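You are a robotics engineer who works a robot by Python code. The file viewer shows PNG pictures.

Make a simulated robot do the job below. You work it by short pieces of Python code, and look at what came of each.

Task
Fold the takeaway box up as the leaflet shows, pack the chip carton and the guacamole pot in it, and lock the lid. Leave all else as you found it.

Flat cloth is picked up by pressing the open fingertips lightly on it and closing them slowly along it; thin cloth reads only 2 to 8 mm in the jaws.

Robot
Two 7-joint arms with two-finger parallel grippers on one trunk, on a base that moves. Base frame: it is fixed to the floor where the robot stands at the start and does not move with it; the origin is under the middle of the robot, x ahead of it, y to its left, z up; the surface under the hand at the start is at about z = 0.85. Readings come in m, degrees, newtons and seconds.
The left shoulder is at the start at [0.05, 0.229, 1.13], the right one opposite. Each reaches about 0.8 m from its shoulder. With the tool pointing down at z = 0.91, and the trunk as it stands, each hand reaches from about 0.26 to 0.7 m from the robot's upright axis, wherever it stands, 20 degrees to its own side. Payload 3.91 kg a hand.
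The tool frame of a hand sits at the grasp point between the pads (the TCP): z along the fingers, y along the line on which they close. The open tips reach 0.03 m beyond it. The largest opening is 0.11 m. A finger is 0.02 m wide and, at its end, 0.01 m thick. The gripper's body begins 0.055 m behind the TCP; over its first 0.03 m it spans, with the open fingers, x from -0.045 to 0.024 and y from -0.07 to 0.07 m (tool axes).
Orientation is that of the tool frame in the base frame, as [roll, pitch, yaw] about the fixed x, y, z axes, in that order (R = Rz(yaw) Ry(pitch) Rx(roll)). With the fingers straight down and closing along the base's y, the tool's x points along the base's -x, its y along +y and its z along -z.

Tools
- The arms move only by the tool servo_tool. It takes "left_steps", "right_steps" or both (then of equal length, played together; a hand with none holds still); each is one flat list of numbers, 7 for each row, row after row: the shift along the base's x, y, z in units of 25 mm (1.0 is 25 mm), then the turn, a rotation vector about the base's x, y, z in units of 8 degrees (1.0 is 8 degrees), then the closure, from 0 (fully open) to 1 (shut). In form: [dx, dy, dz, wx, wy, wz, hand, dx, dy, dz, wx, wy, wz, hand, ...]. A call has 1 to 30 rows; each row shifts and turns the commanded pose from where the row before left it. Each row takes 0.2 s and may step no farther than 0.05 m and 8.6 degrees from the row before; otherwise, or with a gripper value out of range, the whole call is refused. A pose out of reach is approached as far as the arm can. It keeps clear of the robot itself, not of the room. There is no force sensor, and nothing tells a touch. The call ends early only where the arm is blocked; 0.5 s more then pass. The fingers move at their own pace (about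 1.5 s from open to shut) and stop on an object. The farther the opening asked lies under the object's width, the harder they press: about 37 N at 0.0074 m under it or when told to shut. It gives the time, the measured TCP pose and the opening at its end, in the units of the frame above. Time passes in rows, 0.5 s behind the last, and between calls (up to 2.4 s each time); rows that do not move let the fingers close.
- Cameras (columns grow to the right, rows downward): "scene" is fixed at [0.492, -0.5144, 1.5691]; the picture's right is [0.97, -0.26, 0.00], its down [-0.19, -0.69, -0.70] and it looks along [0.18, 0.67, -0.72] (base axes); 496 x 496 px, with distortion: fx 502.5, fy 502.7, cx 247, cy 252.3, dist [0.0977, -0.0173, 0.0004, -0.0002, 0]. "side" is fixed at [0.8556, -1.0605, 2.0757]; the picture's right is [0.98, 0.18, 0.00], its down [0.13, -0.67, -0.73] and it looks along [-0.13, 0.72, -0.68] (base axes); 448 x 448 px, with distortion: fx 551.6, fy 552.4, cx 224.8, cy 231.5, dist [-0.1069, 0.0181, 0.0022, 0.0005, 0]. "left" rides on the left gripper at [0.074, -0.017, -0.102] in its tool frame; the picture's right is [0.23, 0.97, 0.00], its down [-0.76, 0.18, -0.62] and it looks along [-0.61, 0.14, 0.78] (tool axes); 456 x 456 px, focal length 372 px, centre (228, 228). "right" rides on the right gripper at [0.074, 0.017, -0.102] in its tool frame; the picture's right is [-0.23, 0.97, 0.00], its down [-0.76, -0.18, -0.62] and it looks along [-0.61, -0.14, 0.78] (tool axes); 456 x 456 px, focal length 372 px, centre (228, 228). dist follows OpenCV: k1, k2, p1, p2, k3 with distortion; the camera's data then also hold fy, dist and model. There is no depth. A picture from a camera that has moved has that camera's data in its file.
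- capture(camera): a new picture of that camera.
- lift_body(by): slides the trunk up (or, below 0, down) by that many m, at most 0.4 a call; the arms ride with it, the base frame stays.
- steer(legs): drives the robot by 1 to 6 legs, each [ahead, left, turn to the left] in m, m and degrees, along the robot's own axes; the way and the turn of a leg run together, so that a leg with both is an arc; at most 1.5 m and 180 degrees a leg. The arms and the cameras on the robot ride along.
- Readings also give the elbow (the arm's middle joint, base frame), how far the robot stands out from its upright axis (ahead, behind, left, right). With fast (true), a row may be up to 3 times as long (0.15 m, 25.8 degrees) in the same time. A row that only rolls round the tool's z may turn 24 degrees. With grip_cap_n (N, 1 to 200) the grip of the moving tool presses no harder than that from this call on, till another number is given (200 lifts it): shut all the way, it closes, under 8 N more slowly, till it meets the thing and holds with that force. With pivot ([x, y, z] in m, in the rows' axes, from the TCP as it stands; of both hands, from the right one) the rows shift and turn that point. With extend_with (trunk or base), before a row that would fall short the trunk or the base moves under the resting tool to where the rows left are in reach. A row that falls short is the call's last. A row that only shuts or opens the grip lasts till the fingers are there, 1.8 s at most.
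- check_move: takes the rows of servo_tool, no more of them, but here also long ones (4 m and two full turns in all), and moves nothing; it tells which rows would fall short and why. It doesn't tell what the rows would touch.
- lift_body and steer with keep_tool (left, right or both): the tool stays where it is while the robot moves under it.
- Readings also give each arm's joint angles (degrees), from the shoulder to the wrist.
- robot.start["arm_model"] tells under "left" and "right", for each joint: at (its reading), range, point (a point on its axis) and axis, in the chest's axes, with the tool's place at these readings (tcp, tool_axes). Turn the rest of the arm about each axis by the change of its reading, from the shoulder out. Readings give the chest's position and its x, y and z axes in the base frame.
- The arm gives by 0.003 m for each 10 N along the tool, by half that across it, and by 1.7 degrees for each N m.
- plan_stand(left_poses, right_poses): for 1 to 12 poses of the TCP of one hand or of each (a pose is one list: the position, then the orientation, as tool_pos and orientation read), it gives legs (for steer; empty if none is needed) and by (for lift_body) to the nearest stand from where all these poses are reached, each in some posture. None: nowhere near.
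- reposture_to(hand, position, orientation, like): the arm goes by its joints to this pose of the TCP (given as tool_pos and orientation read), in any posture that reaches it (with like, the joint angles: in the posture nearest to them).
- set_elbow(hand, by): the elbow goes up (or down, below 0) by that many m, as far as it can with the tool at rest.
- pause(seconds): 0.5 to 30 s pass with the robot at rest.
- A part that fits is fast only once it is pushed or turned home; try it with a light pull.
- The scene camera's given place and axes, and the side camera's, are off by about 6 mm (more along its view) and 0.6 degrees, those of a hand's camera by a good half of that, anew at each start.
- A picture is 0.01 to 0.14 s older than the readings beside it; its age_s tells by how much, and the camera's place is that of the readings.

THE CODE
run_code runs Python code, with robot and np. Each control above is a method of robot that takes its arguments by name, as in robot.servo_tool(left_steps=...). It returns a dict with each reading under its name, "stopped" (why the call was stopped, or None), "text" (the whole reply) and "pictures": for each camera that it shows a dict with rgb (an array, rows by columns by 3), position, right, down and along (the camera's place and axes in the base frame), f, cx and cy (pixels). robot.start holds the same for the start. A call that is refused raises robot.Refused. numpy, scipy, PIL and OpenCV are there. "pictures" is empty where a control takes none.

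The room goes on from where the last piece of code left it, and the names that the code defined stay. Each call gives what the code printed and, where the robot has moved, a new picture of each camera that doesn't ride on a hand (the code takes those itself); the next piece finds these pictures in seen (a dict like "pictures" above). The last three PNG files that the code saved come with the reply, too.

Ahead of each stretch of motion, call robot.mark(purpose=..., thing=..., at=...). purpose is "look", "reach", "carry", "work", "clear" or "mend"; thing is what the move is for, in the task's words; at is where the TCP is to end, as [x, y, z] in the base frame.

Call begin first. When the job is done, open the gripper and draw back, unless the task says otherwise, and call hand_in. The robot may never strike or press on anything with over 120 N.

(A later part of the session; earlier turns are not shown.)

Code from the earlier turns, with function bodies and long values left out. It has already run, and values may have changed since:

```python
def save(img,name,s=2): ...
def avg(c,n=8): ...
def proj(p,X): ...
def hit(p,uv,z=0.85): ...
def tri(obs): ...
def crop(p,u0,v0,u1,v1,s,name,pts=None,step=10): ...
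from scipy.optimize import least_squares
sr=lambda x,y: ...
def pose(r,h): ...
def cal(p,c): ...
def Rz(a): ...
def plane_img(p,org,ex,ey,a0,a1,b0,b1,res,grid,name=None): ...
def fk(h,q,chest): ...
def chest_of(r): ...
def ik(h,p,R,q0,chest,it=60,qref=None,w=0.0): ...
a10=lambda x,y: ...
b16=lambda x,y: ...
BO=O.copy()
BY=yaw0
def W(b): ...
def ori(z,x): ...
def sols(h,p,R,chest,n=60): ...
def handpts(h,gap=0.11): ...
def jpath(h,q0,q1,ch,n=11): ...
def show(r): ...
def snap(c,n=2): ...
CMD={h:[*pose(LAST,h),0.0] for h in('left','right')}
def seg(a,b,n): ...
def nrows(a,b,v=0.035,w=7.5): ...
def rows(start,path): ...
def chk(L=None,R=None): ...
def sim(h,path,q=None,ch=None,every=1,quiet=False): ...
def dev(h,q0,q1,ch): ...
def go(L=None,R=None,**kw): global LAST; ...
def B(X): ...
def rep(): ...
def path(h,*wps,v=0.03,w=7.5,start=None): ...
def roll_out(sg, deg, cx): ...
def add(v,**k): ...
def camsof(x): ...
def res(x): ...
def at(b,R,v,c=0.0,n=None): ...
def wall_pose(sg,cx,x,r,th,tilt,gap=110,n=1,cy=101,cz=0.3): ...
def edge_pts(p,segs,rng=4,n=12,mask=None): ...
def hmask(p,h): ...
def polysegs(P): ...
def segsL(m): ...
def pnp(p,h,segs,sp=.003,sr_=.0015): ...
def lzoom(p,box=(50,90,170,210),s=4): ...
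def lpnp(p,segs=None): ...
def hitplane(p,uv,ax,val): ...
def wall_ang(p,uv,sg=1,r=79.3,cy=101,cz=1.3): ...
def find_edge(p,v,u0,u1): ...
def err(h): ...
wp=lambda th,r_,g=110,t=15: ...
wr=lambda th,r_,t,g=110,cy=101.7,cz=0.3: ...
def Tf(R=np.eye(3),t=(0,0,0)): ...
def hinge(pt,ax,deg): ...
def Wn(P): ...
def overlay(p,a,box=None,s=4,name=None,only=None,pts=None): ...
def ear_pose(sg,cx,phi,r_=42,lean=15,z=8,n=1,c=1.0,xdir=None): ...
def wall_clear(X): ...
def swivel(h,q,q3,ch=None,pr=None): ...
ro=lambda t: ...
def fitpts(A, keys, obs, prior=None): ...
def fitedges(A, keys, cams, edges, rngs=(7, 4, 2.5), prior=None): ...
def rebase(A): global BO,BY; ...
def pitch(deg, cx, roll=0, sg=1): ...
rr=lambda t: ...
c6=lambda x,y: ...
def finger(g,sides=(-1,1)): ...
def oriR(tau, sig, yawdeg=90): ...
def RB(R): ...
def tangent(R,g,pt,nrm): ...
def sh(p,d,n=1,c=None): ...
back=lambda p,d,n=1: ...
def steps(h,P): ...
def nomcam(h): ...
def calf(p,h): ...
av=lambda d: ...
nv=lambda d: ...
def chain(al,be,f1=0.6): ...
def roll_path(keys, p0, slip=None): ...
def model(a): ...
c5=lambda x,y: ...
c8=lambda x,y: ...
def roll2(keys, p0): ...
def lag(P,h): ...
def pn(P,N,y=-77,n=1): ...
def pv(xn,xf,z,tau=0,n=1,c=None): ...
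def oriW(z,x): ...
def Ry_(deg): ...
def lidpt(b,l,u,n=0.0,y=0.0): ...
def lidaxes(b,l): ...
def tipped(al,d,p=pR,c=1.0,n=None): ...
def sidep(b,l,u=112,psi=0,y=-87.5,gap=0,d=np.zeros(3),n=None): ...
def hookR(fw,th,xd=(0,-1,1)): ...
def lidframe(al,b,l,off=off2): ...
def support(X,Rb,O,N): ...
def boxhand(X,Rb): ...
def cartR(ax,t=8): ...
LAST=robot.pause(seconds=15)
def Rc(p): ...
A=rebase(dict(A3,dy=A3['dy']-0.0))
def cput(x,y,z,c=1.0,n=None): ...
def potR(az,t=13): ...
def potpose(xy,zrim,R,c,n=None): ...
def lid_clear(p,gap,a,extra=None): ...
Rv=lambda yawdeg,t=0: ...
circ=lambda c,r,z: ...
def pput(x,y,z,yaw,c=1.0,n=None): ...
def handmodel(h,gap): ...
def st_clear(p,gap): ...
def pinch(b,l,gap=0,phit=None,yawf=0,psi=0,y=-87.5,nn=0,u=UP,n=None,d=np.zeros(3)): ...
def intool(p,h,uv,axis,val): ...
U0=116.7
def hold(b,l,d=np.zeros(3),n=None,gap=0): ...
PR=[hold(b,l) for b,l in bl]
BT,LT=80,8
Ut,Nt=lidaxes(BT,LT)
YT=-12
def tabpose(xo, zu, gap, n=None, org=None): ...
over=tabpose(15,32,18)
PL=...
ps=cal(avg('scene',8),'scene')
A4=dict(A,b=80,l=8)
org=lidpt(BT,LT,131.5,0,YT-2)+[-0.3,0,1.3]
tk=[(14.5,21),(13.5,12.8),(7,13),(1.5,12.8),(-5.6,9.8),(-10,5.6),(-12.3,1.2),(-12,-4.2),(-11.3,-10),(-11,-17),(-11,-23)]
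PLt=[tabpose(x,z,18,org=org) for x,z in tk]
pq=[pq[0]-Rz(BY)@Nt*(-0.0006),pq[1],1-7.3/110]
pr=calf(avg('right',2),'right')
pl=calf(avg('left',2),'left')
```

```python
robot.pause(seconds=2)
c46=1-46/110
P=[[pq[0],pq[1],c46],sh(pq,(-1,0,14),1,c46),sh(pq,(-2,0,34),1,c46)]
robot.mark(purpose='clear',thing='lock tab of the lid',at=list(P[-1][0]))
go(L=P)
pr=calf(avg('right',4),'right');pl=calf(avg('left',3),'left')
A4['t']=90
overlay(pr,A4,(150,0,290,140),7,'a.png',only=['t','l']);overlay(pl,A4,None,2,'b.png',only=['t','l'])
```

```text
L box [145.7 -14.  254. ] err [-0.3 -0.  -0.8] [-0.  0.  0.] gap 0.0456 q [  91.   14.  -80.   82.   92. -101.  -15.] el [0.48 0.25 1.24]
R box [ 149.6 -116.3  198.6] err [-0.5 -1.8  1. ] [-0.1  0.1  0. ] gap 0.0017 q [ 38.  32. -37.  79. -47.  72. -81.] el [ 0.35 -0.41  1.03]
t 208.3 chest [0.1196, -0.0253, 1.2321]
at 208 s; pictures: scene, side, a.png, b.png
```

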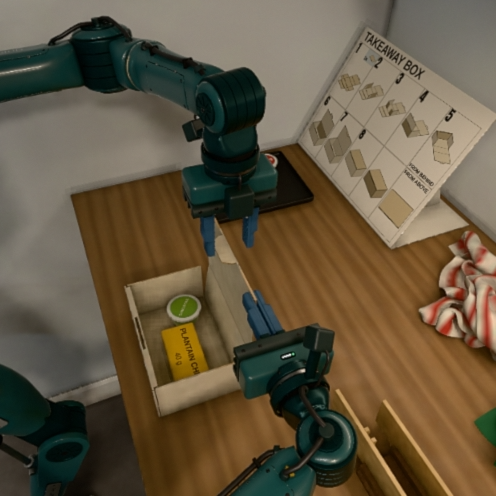

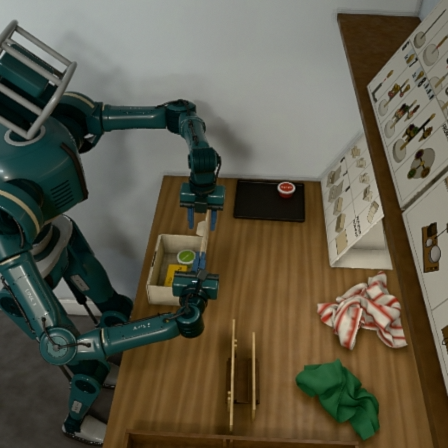

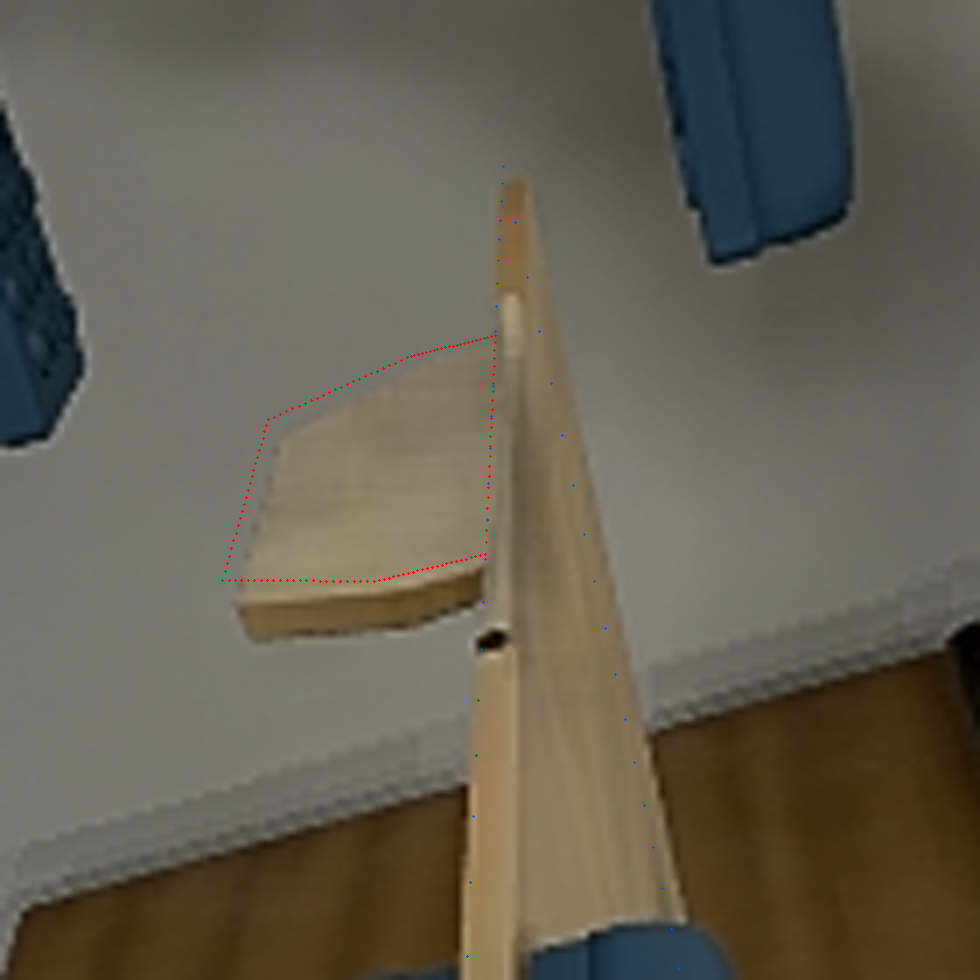

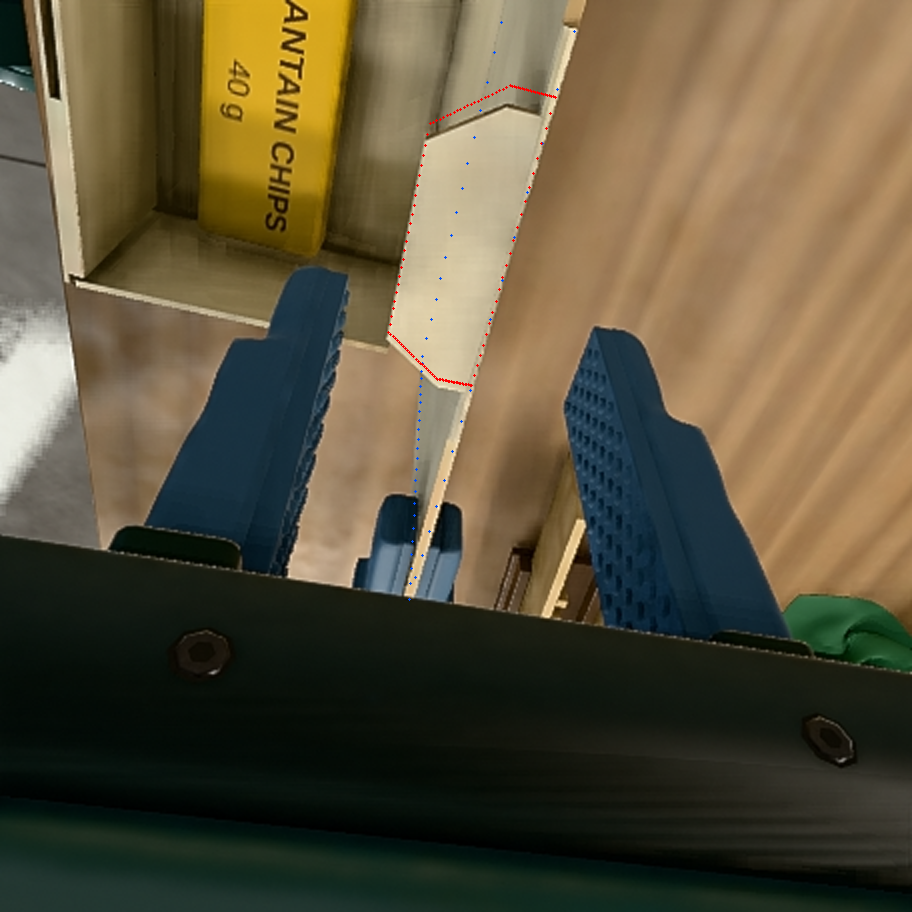

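```python
def c7(x,y): return np.array([150+(x+.5)/7-.5,(y+.5)/7-.5])
tp,Rr=pose(LAST,'right');prT=pr
def tool2w(v,tp=tp,Rr=Rr): return tp+np.array(v)@Rr.T/1000
def tabpts(v):
    xh,zc,t,yo,Lt,wt=v;t=np.radians(t);D=np.array([np.cos(t),-np.sin(t),0]);No=np.array([np.sin(t),np.cos(t),0]);H=np.array([xh,yo,zc]);Z=np.array([0,0,1.])
    return np.array([H+D*Lt+1.2*No-Z*wt,H+D*Lt-1.2*No-Z*wt,H+D*Lt+1.2*No+Z*wt,H+D*8+1.2*No-Z*29.5,H+D*8-1.2*No-Z*29.5,H+D*8+1.2*No+Z*29.5])
ob=[c7(*q) for q in[(237,603),(250,641),(280,441),(392,592),(405,627),(415,377)]]
# left camera: outer face corners
obL=[sr(389,338),sr(426,139),sr(440,388),sr(508,106)]
def f(v):
    X=tool2w(tabpts(v));return np.r_[(proj(prT,X)-ob).ravel(),0.4*(proj(pl,X[[0,2,3,5]])-obL).ravel(),(v[3])*.5]
s=least_squares(f,[14.6,115.5,91,0,20,21]);print(s.x.round(2),s.fun.round(1));TABV=s.x
print('tab tip (tool)',tabpts(TABV)[:2].mean(0).round(2),'in box',B(tool2w(tabpts(TABV)[:2].mean(0))).round(1))
bl=[(83,11),(86,15),(87.5,21),(88,29),(88,37),(88,45),(88,53),(88,61),(88,68),(88,74),(88,78.5),(88,81)]
PR=[hold(b,l) for b,l in bl];q=sim('right',PR+[hold(88.3,86)],every=2)
Rdn=ori((0,0,-1),(0,1,0))
def Ltip(x,y,z,c=1.0,n=None): return at((x,y,z),Rdn,(0,0,30),c,n)
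PL=path('left',Ltip(140,-14,232,1,2),Ltip(85,-10,228,1,3),Ltip(30,-6,185,1,3),Ltip(11,-4,122,1,4))
for p in PL:p[2]=1.0
q=sim('left',PL,every=3)
print([lid_clear(p,20,dict(A,b=b,l=l,t=91))[[0,2]].min() for p,(b,l) in zip(PL,bl)])
c=chk(L=PL+[PL[-1]],R=PR+[hold(88.3,86)])
```

```text
[ 12.24 113.18  94.     1.72  20.3   20.68] [-0.2  0.4 -0.3 -0.4 -0.2  0.4 -0.3  0.4 -0.5  0.2  0.6 -0.9  0.3  0.2  0.9  0.1 -0.3 -0.4  0.5 -0.1  0.9]
tab tip (tool) [ 10.82 -18.54  92.5 ] in box [131.5 -23.8 210. ]
   0 [ 35.  34. -35.  84. -47.  71. -86.] e0.000 [ 0.33 -0.42  1.02] wall 0.84
   2 [ 28.  36. -32.  93. -49.  69. -99.] e0.000 [ 0.3  -0.43  1.01] wall 0.85
   4 [  20.   37.  -28.   98.  -51.   69. -116.] e0.000 [ 0.27 -0.43  1.  ] wall 0.85
   6 [  13.   36.  -24.  100.  -54.   70. -134.] e0.000 [ 0.25 -0.43  0.99] wall 0.84
   8 [   8.   34.  -22.  100.  -56.   72. -152.] e0.000 [ 0.22 -0.42  0.98] wall 0.83
   10 [   6.   33.  -21.   98.  -58.   74. -165.] e0.000 [ 0.21 -0.42  0.97] wall 0.82
   12 [   2.   19.   -7.   96.  -71.   87. -170.] e0.000 [ 0.2  -0.35  0.94] wall 0.76
   0 [  91.   14.  -79.   84.   91. -101.  -13.] e0.000 [0.48 0.26 1.24] wall 0.19
   3 [  91.   16.  -79.   95.   92. -101.   -5.] e0.000 [0.47 0.27 1.24] wall 0.18
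   6 [ 88.  18. -81. 107.  91. -99.   5.] e0.000 [0.47 0.28 1.22] wall 0.17
   9 [ 83.  18. -85. 113.  85. -95.  10.] e0.000 [0.47 0.28 1.2 ] wall 0.16
   11 [ 80.  19. -88. 114.  81. -93.  11.] e0.000 [0.47 0.28 1.18] wall 0.16
[np.float64(16.0), np.float64(24.0), np.float64(27.0), np.float64(33.0), np.float64(40.0), np.float64(36.0), np.float64(35.0), np.float64(35.0), np.float64(34.0), np.float64(31.0), np.float64(25.0), np.float64(16.0)]
every row is in reach
at 208 s; pictures: scene, side
```

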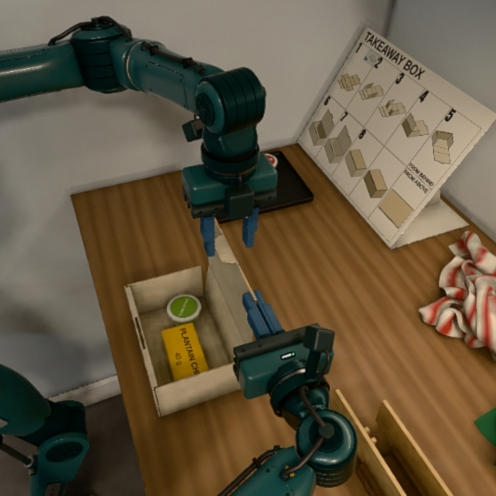

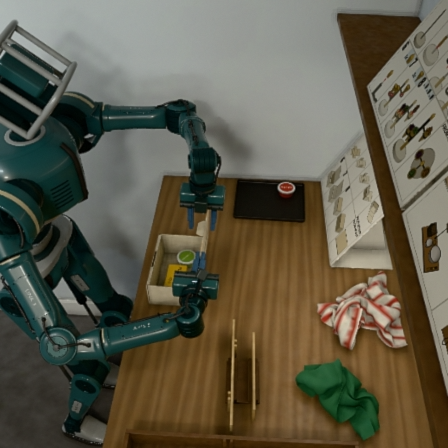

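```python
robot.mark(purpose='work',thing='lid of the takeaway box',at=list(PR[-1][0]))
go(L=PL,R=PR)
pr=calf(avg('right',5),'right');pl=calf(avg('left',5),'left');ps=cal(avg('scene',8),'scene');pd=cal(avg('side',8),'side')
A4=dict(A,b=88,l=81,t=94)
save(pr['rgb'],'a.png');save(pl['rgb'],'b.png');overlay(ps,A4,(100,240,290,430),5,'c.png',only=['l','b','t','wL','wR','f','slotT'])
```

```text
L box [ 11.5  -2.4 151.4] err [ 0.5  1.6 -0.6] [-0.1 -0.   0.2] gap 0.0002 q [ 80.  19. -89. 114.  81. -92.  11.] el [0.47 0.28 1.18]
R box [  18.5 -115.9  104.3] err [-1.8 -1.4 -0.1] [ 0.1  0.  -0.2] gap 0.0017 q [   5.   32.  -21.   97.  -58.   75. -169.] el [ 0.21 -0.41  0.97]
t 211.5 chest [0.1209, -0.0242, 1.2341]
at 212 s; pictures: scene, side, a.png, b.png, c.png
```

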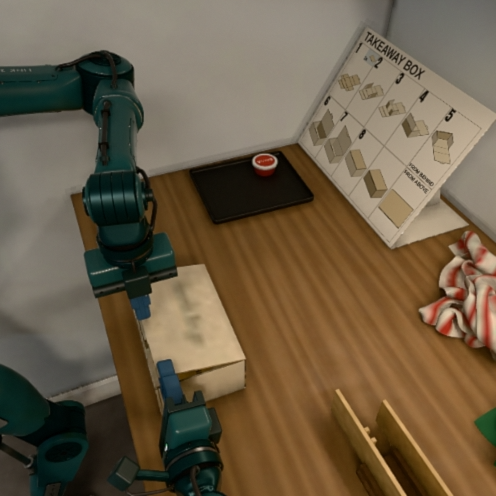

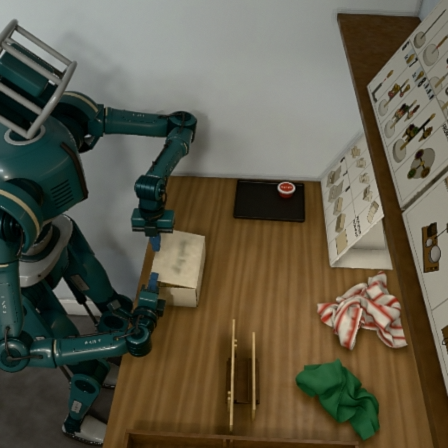

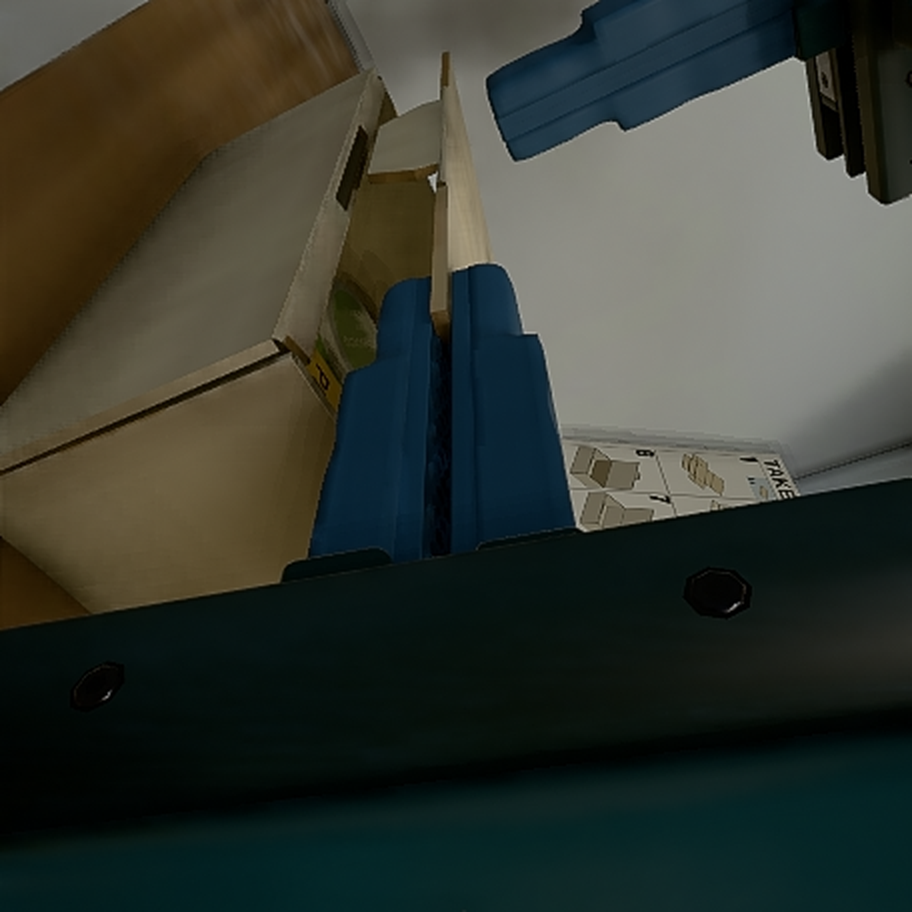

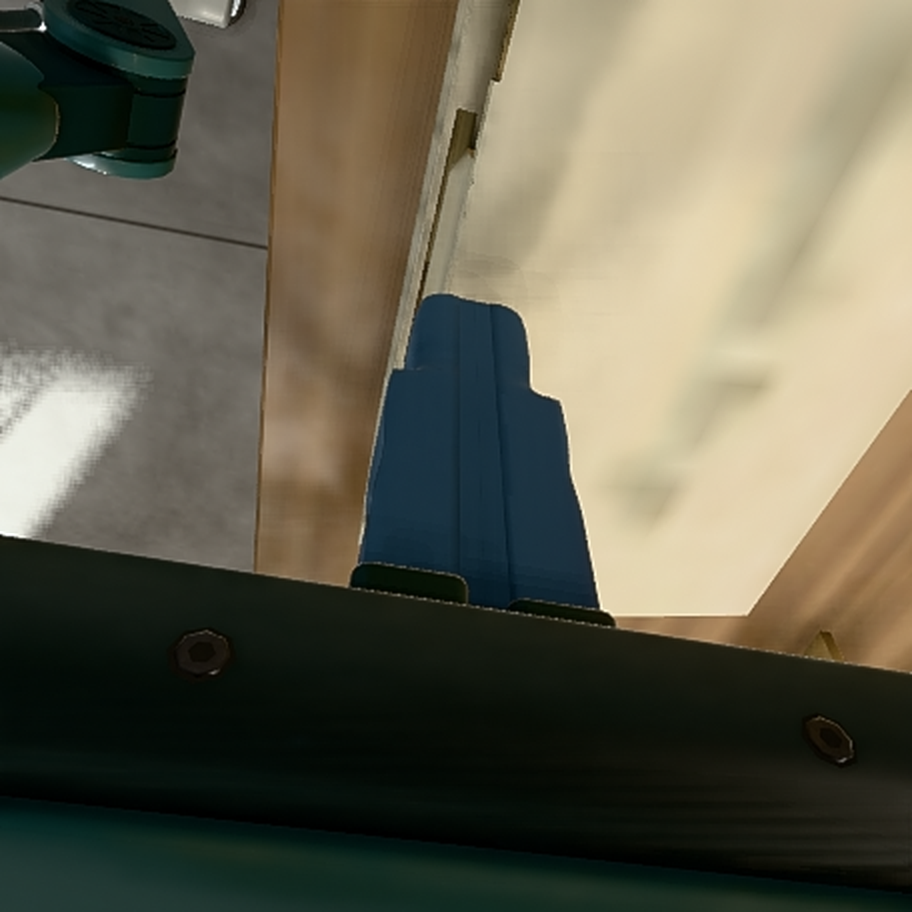

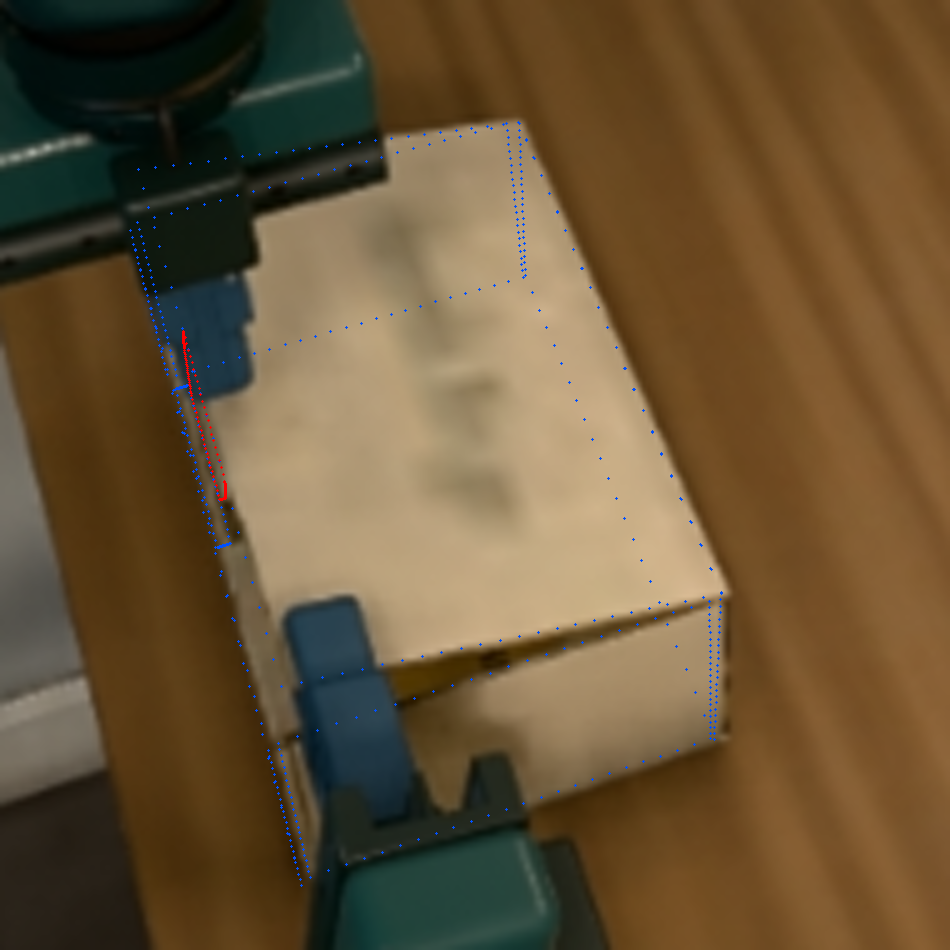

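```python
def enh(p,gain=1.0,gam=0.7):
    q=dict(p);q['rgb']=np.clip(255*(p['rgb']/255.*gain)**gam,0,255).astype(np.uint8);return q
pr=calf(avg('right',12),'right');pl=calf(avg('left',12),'left')
crop(enh(pr,1.6),155,25,235,115,11,'a.png');crop(pl,195,25,265,165,7,'b.png');crop(enh(pr,1.6),110,130,190,210,10,'c.png')
```

```text
at 212 s; pictures: a.png, b.png, c.png
```

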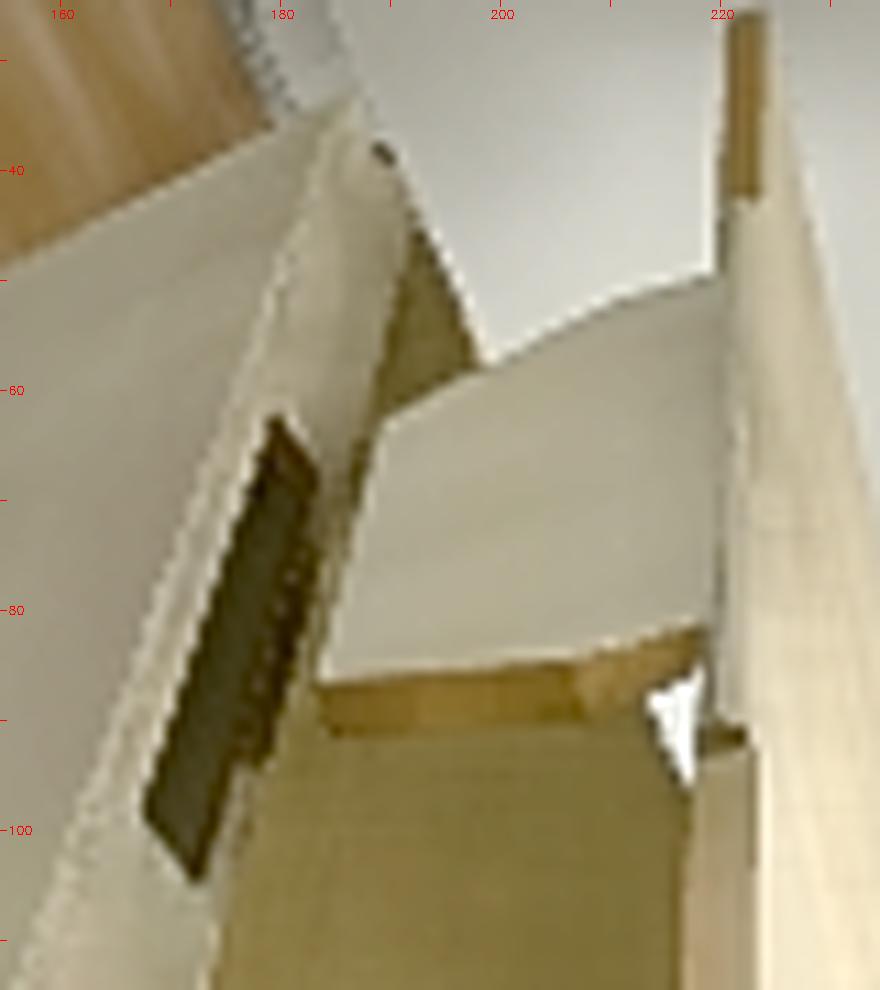

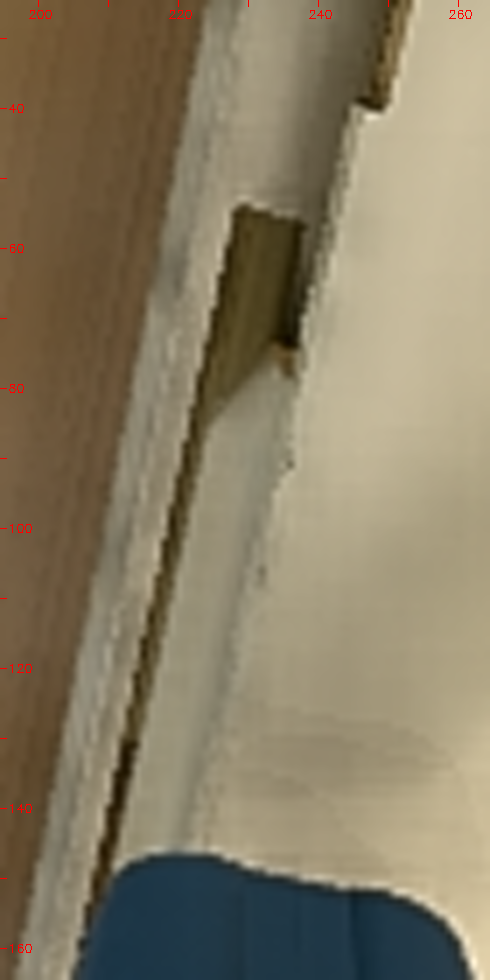

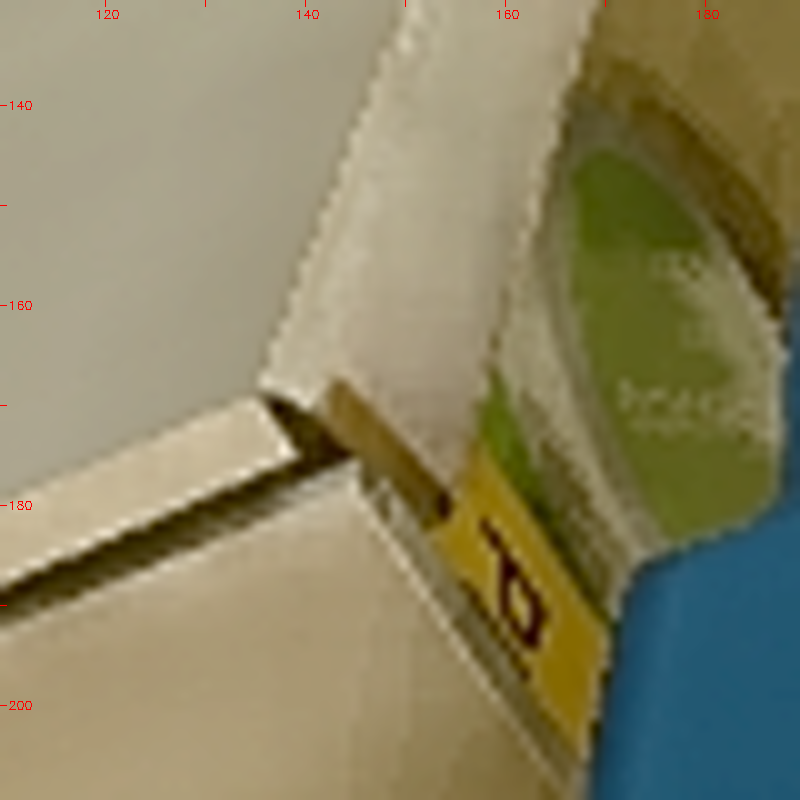

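```python
cR=lambda x,y:np.array([155+(x+.5)/11-.5,25+(y+.5)/11-.5]);cL=lambda x,y:np.array([195+(x+.5)/7-.5,25+(y+.5)/7-.5])
for n,a,b in(('slot LF',(276,410),(235,204)),('slot LR',(322,467),(305,219)),('tab L outer',(383,422),(207,425))):
    X,res=tri([(pr,cR(*a)),(pl,cL(*b))]);print(n,B(X).round(2),res)
# one camera at a time
for z in(80.4,81.4,82.4):
    zz=BO[2]+z/1000
    print(z,'R slot',[B(hit(pr,cR(*q),zz))[:2].round(1).tolist() for q in[(276,410),(322,467),(140,815),(197,886)]],'L slot',[B(hit(pl,cL(*q),zz))[:2].round(1).tolist() for q in[(235,204),(305,219),(88,880)]])
tp,Rr=pose(LAST,'right');print('tab by R hand',B(tool2w(tabpts(TABV)[0],tp,Rr)).round(1),B(tool2w(tabpts(TABV)[1],tp,Rr)).round(1),B(tool2w(tabpts(TABV)[2],tp,Rr)).round(1))
print(proj(pr,tool2w(tabpts(TABV)[:3],tp,Rr)).round(1),[cR(*q).round(1) for q in[(315,684),(335,741),(383,422)]])
for z in(86,88,90): print(z,'L tab',[B(hit(pl,cL(*q),BO[2]+z/1000))[:2].round(1).tolist() for q in[(207,425),(113,865)]])
print(B(pl['position']).round(1),B(pr['position']).round(1))
```

```text
slot LF [ 3.27 29.65 81.27] [array([-0. , -0.1]), array([0.1, 0.1])]
slot LR [ 7.29 30.01 82.11] [array([0.1, 0.1]), array([-0.2, -0.1])]
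tab L outer [ 4.04 18.98 88.56] [array([-0.1, -0.2]), array([0.3, 0.2])]
80.4 R slot [[4.1, 33.7], [8.9, 38.0], [4.2, -31.1], [8.8, -28.6]] L slot [[3.3, 29.5], [7.6, 29.6], [3.3, -15.9]]
81.4 R slot [[3.2, 29.0], [7.9, 33.3], [3.3, -34.5], [7.8, -32.0]] L slot [[3.2, 29.7], [7.5, 29.8], [3.2, -15.4]]
82.4 R slot [[2.3, 24.4], [6.9, 28.6], [2.4, -38.0], [6.9, -35.5]] L slot [[3.1, 29.9], [7.4, 30.1], [3.2, -14.9]]
tab by R hand [  3.4 -23.3  88.5] [  5.8 -23.3  88.2] [ 3.6 18.1 88.5]
[[182.2  85.3]
 [184.   89.8]
 [188.7  62.4]] [array([183.2,  86.7]), array([185. ,  91.9]), array([189.4,  62.9])]
86 L tab [[4.1, 18.2], [4.4, -11.7]]
88 L tab [[3.9, 18.8], [4.2, -10.7]]
90 L tab [[3.8, 19.5], [4.0, -9.7]]
[ -7.8  68.1 247.2] [ -44.5 -215.9  134.4]
at 212 s; pictures: none, as the robot has not moved
```

```python
print('wall corner',B(hit(pr,(144.5,175.5),BO[2]+0.0812)).round(1),'finger step y',B(tool2w([0,-11,10],tp,Rr)).round(1))
PR=[hold(88,82.5),hold(88,83.7),hold(88,84.8),hold(88,85.6)]
PL=path('left',Ltip(12,-4,100.5,1.0,4))
robot.mark(purpose='work',thing='lock tab into its slot',at=list(PR[-1][0]))
go(L=PL,R=PR)
pr=calf(avg('right',8),'right');pl=calf(avg('left',8),'left')
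crop(enh(pr,1.6),150,10,290,210,5,'a.png');save(pl['rgb'],'b.png')
```

```text
wall corner [   4.9 -104.4   81.2] finger step y [  16.4 -105.8   93.5]
L box [ 12.  -3. 130.] err [ 0.   1.  -0.5] [-0.1 -0.   0.2] gap 0.0002 q [ 79.  19. -90. 114.  78. -90.  11.] el [0.46 0.28 1.17]
R box [  18.4 -115.6   95.6] err [-0.4 -1.1  0.4] [-0.   0.1  0.1] gap 0.0017 q [   4.   29.  -17.   96.  -62.   78. -172.] el [ 0.21 -0.4   0.96]
t 212.7 chest [0.1197, -0.0253, 1.2308]
at 213 s; pictures: scene, side, a.png, b.png
```

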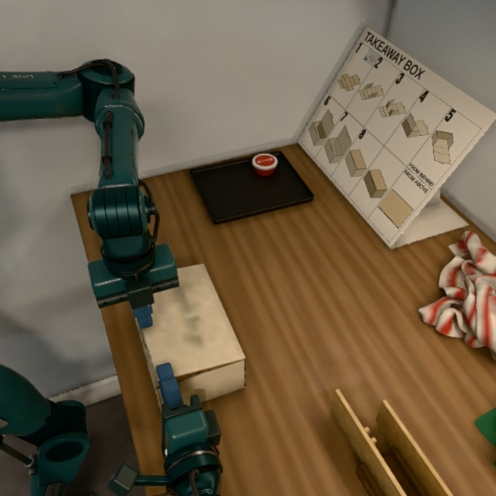

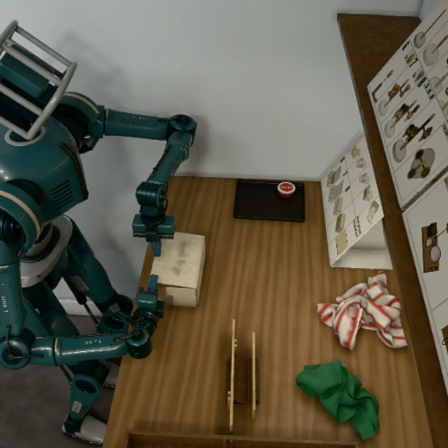

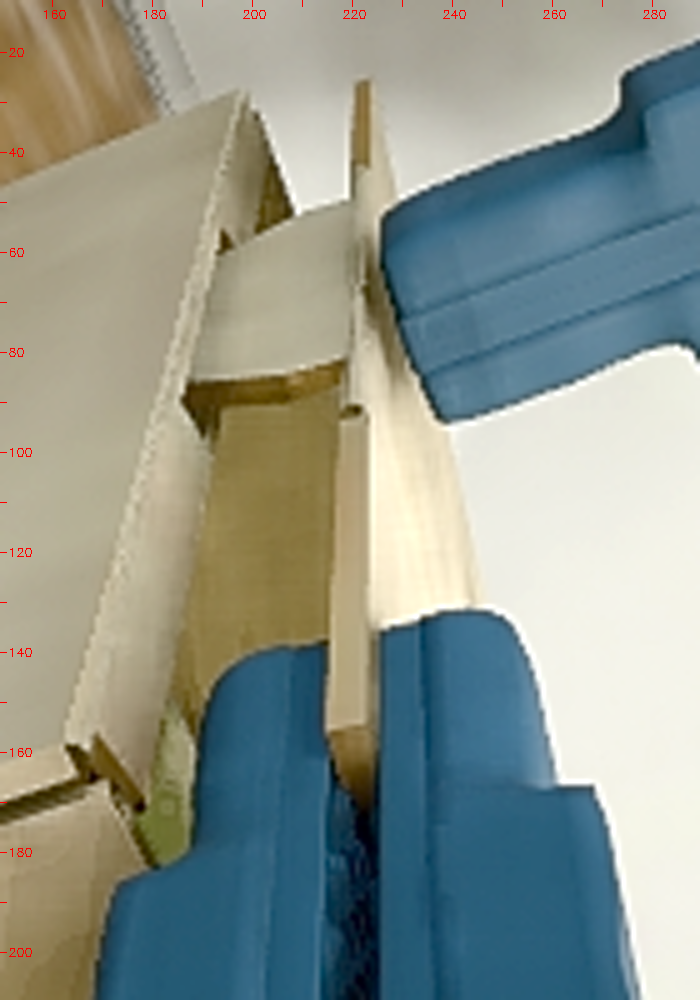

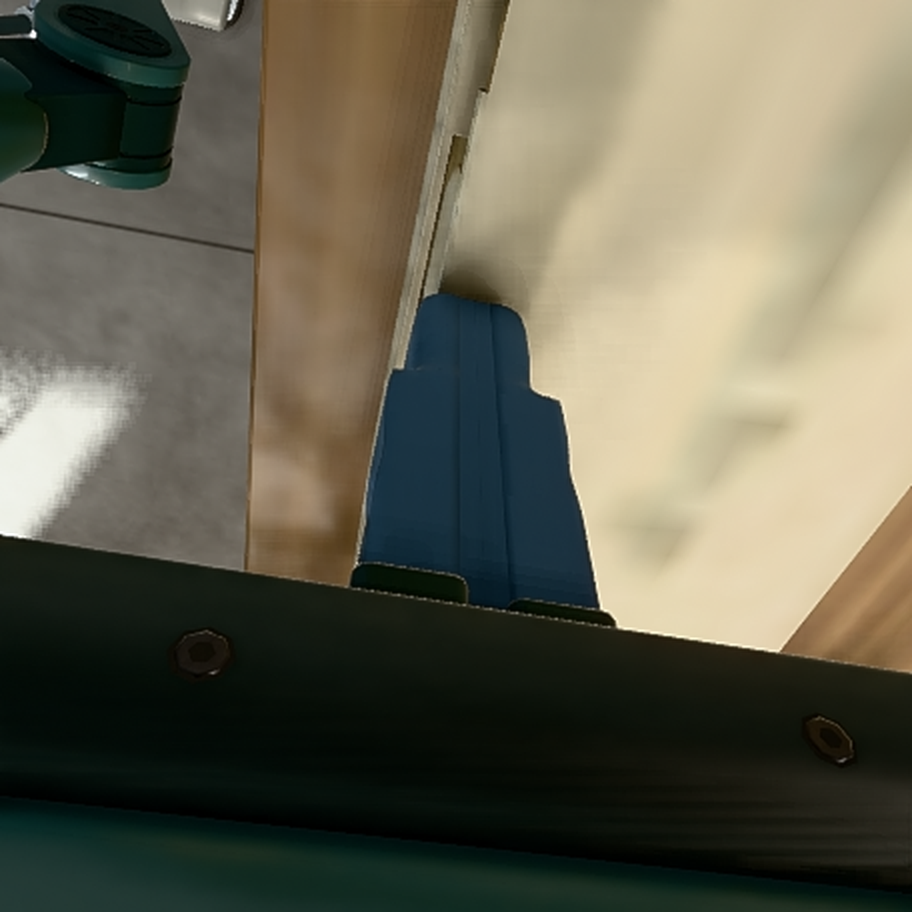

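```python
p=CMD['right'];c9=1-9/110
PR=[sh(p,(0,0,-0.6),1,1.0),sh(p,(0,0,2.6),1,1.0),sh(p,(0,-0.5,2.8),1,c9),sh(p,(0,-12,2.8),1,c9),sh(p,(0,-34,3),1,c9)]
pe=pinch(88,78,9,None,0,0,y=-140,u=U0);PR+=[pe]
PL=[Ltip(12,-4,98.8),Ltip(12,-4,98.2)]
steps('right',PR)
robot.mark(purpose='clear',thing='lid of the takeaway box',at=list(pe[0]))
go(L=PL,R=PR)
pr=calf(avg('right',6),'right');pl=calf(avg('left',6),'left')
save(enh(pr,1.4)['rgb'],'a.png');save(pl['rgb'],'b.png')
```

```text
[  19. -114.   95.] tip [ 19. -84.  95.] 1 0.0 0.0
[  19. -114.   98.] tip [ 19. -84.  98.] 3 0.0 0.0
[  19. -115.   98.] tip [ 19. -85.  98.] 1 0.0 9.0
[  19. -126.   98.] tip [ 19. -96.  98.] 11 0.0 9.0
[  19. -149.   98.] tip [  19. -118.   98.] 22 0.0 9.0
[  22. -170.  110.] tip [  22. -140.  110.] 25 7.6 9.0
L box [ 12.7  -2.6 128.3] err [0.7 1.4 0.1] [-0.1 -0.   0.2] gap 0.0002 q [ 78.  19. -91. 114.  78. -90.  11.] el [0.46 0.28 1.17]
R box [  21.7 -171.3  111.3] err [ 0.2 -1.3  0.9] [ 0.1  0.  -0.1] gap 0.0094 q [   4.   32.  -10.   94.  -58.   85. -164.] el [ 0.21 -0.42  0.97]
t 214.9 chest [0.1197, -0.0254, 1.2308]
at 215 s; pictures: scene, side, a.png, b.png
```

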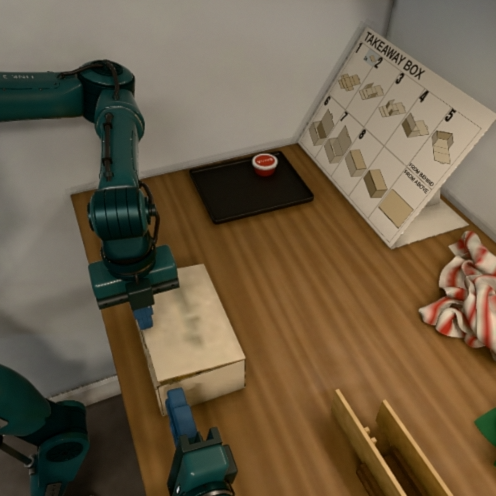

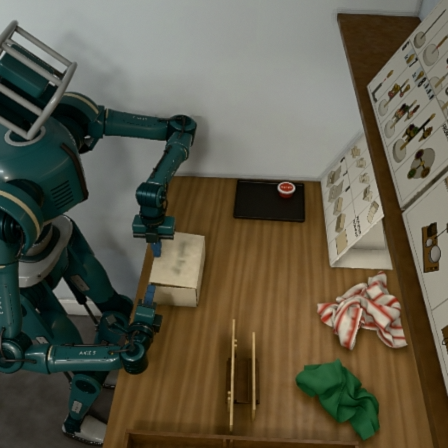

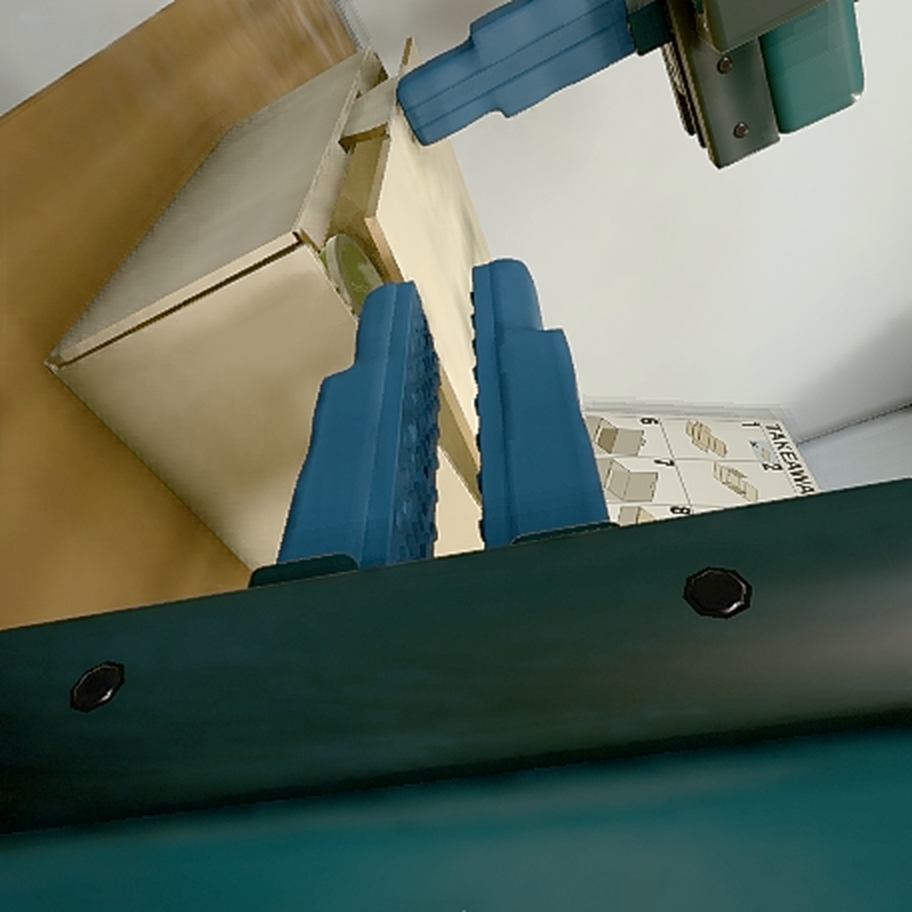

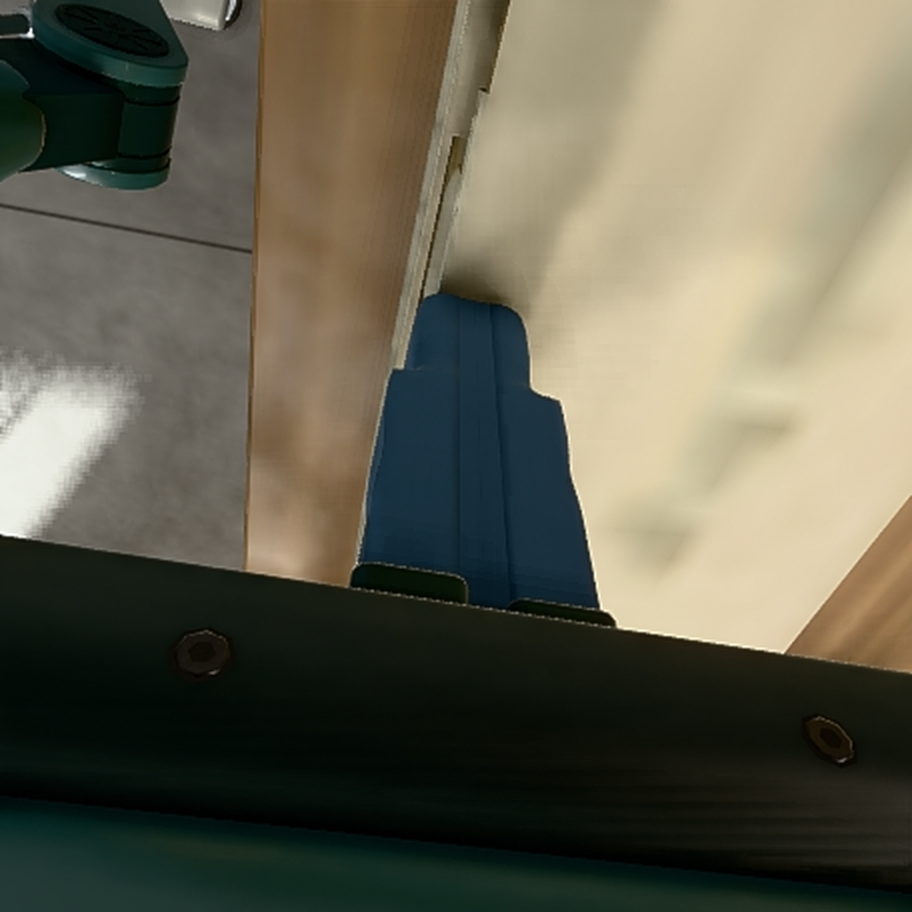

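```python
PL=[Ltip(11.6,-4,93),Ltip(11.3,-4,88),Ltip(11.2,-4,84),Ltip(11.2,-4,81)]
robot.mark(purpose='work',thing='lid lock of the takeaway box',at=list(PL[-1][0]))
go(L=PL)
print(LAST['text'])
pr=calf(avg('right',8),'right');pl=calf(avg('left',6),'left')
crop(enh(pr,1.4),100,0,260,200,5,'a.png');save(pl['rgb'],'b.png')
```

```text
L box [ 11.7  -2.6 113.5] err [0.5 1.4 2.5] [-0.2 -0.1  0.2] gap 0.0002 q [ 77.  19. -92. 113.  76. -89.  11.] el [0.46 0.28 1.16]
R box [  21.7 -170.8  111.6] err [ 0.1 -0.8  1.2] [ 0.1 -0.1 -0.1] gap 0.0094 q [   4.   32.  -10.   94.  -58.   85. -164.] el [ 0.21 -0.42  0.97]
t 215.9 chest [0.1193, -0.0251, 1.231]
time: 215.9
left_tool_pos: [0.4579, -0.0158, 0.9647]
left_orientation: [179.9, 0.2, 96.1]
left_finger_gap: 0.0002
left_joint angles: [77.0, 18.9, -91.8, 113.1, 76.2, -89.1, 10.6]
left_elbow: [0.4629, 0.2832, 1.1602]
right_tool_pos: [0.485, -0.1821, 0.9628]
right_orientation: [89.9, -13.9, -174.2]
right_finger_gap: 0.0094
right_joint angles: [3.9, 32.4, -10.4, 94.1, -57.5, 84.8, -164.4]
right_elbow: [0.2082, -0.4171, 0.9723]
left joints allow a turn about the tool's z of: [180.0, -170.0]
trunk travel left (down, up): [-0.451, 0.052]
robot x, y, heading: [0.1219, -0.0278, -0.0]
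stands out: [0.423, 0.295, 0.362, 0.458]
chest position: [0.1193, -0.0251, 1.231]
chest axes: [[1.0, -0.0018, 0.0005], [0.0018, 1.0, -0.0002], [-0.0004, 0.0002, 1.0]]
at 216 s; pictures: scene, side, a.png, b.png
```

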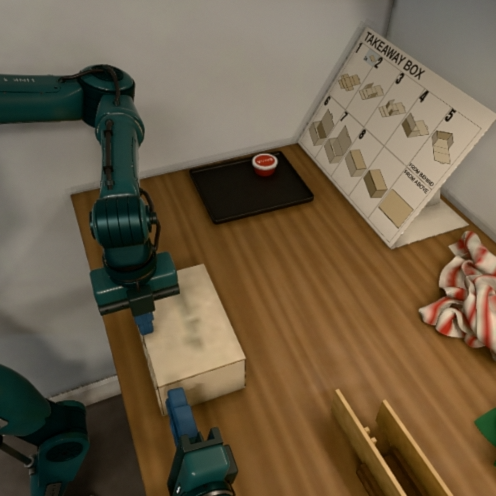

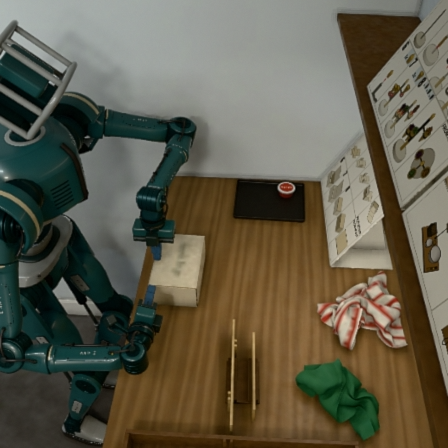

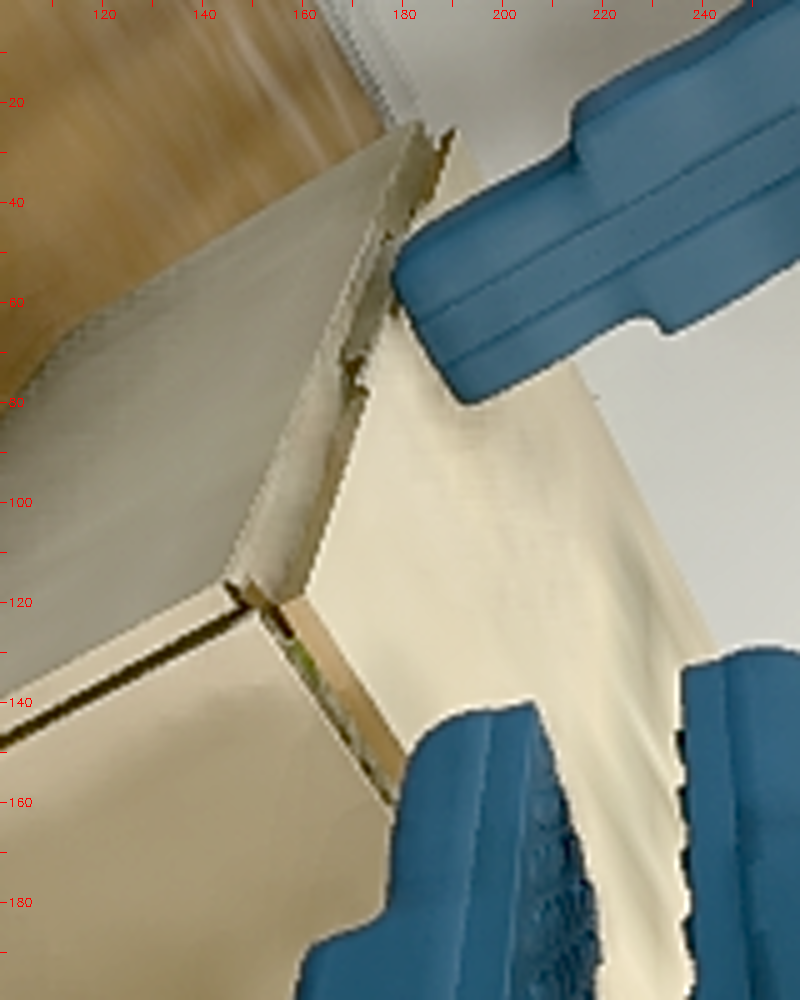

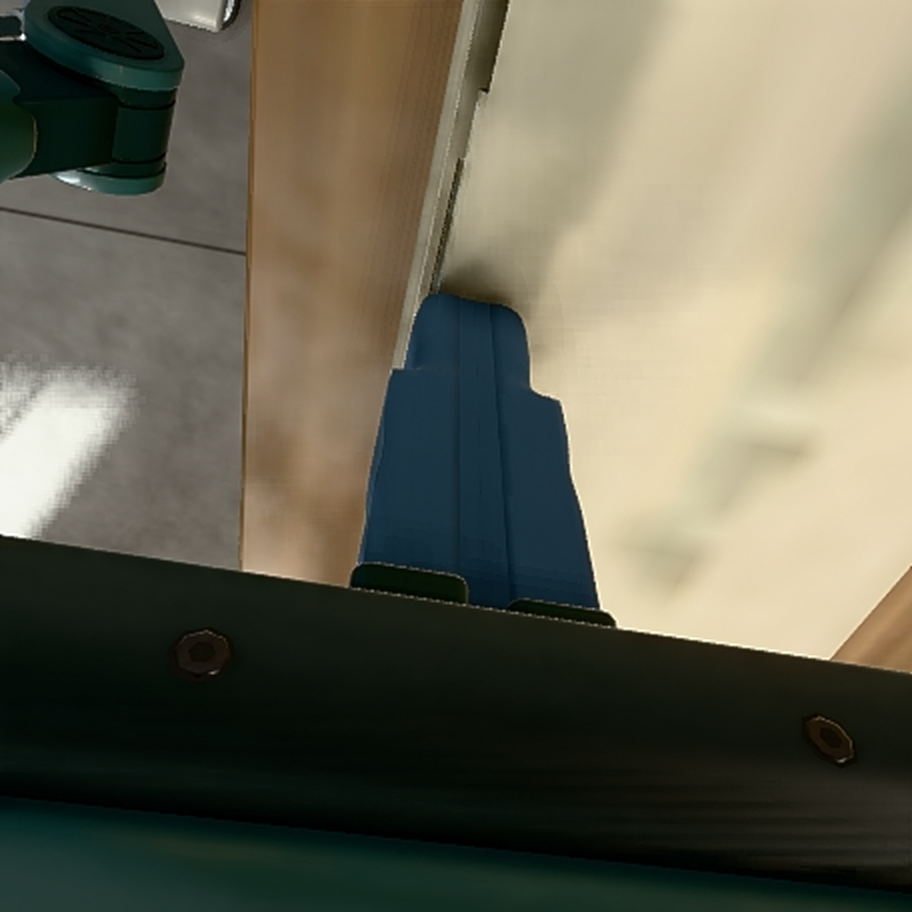

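```python
go(L=[Ltip(11.2,-4,79)])
pr1=calf(avg('right',8),'right')
robot.pause(seconds=8)
robot.mark(purpose='clear',thing='lid of the takeaway box',at=list(Ltip(11.2,-4,93)[0]))
go(L=[Ltip(11.2,-4,86),Ltip(11.2,-4,93)])
robot.pause(seconds=3)
pr=calf(avg('right',8),'right');pl=calf(avg('left',6),'left')
crop(enh(pr1,1.4),100,0,260,200,5,'a.png');crop(enh(pr,1.4),100,0,260,200,5,'b.png');save(pl['rgb'],'c.png')
```

```text
L box [ 11.6  -2.6 113.5] err [0.4 1.4 4.5] [-0.2 -0.2  0.1] gap 0.0002 q [ 77.  19. -92. 113.  76. -89.  11.] el [0.46 0.28 1.16]
R box [  21.4 -170.7  111.6] err [-0.2 -0.7  1.2] [ 0.1 -0.1 -0.1] gap 0.0094 q [   4.   32.  -10.   94.  -58.   85. -164.] el [ 0.21 -0.42  0.97]
t 216.3 chest [0.1197, -0.0239, 1.2313]
L box [ 12.1  -1.7 122.8] err [ 0.9  2.3 -0.2] [-0.1 -0.1  0.1] gap 0.0002 q [ 78.  19. -91. 114.  77. -90.  11.] el [0.46 0.29 1.17]
R box [  20.5 -170.9  111.1] err [-1.1 -0.9  0.7] [ 0.1 -0.1 -0.1] gap 0.0094 q [   4.   32.  -10.   94.  -58.   85. -164.] el [ 0.21 -0.41  0.97]
t 225.0 chest [0.1198, -0.0247, 1.2316]
at 228 s; pictures: scene, side, a.png, b.png, c.png
```

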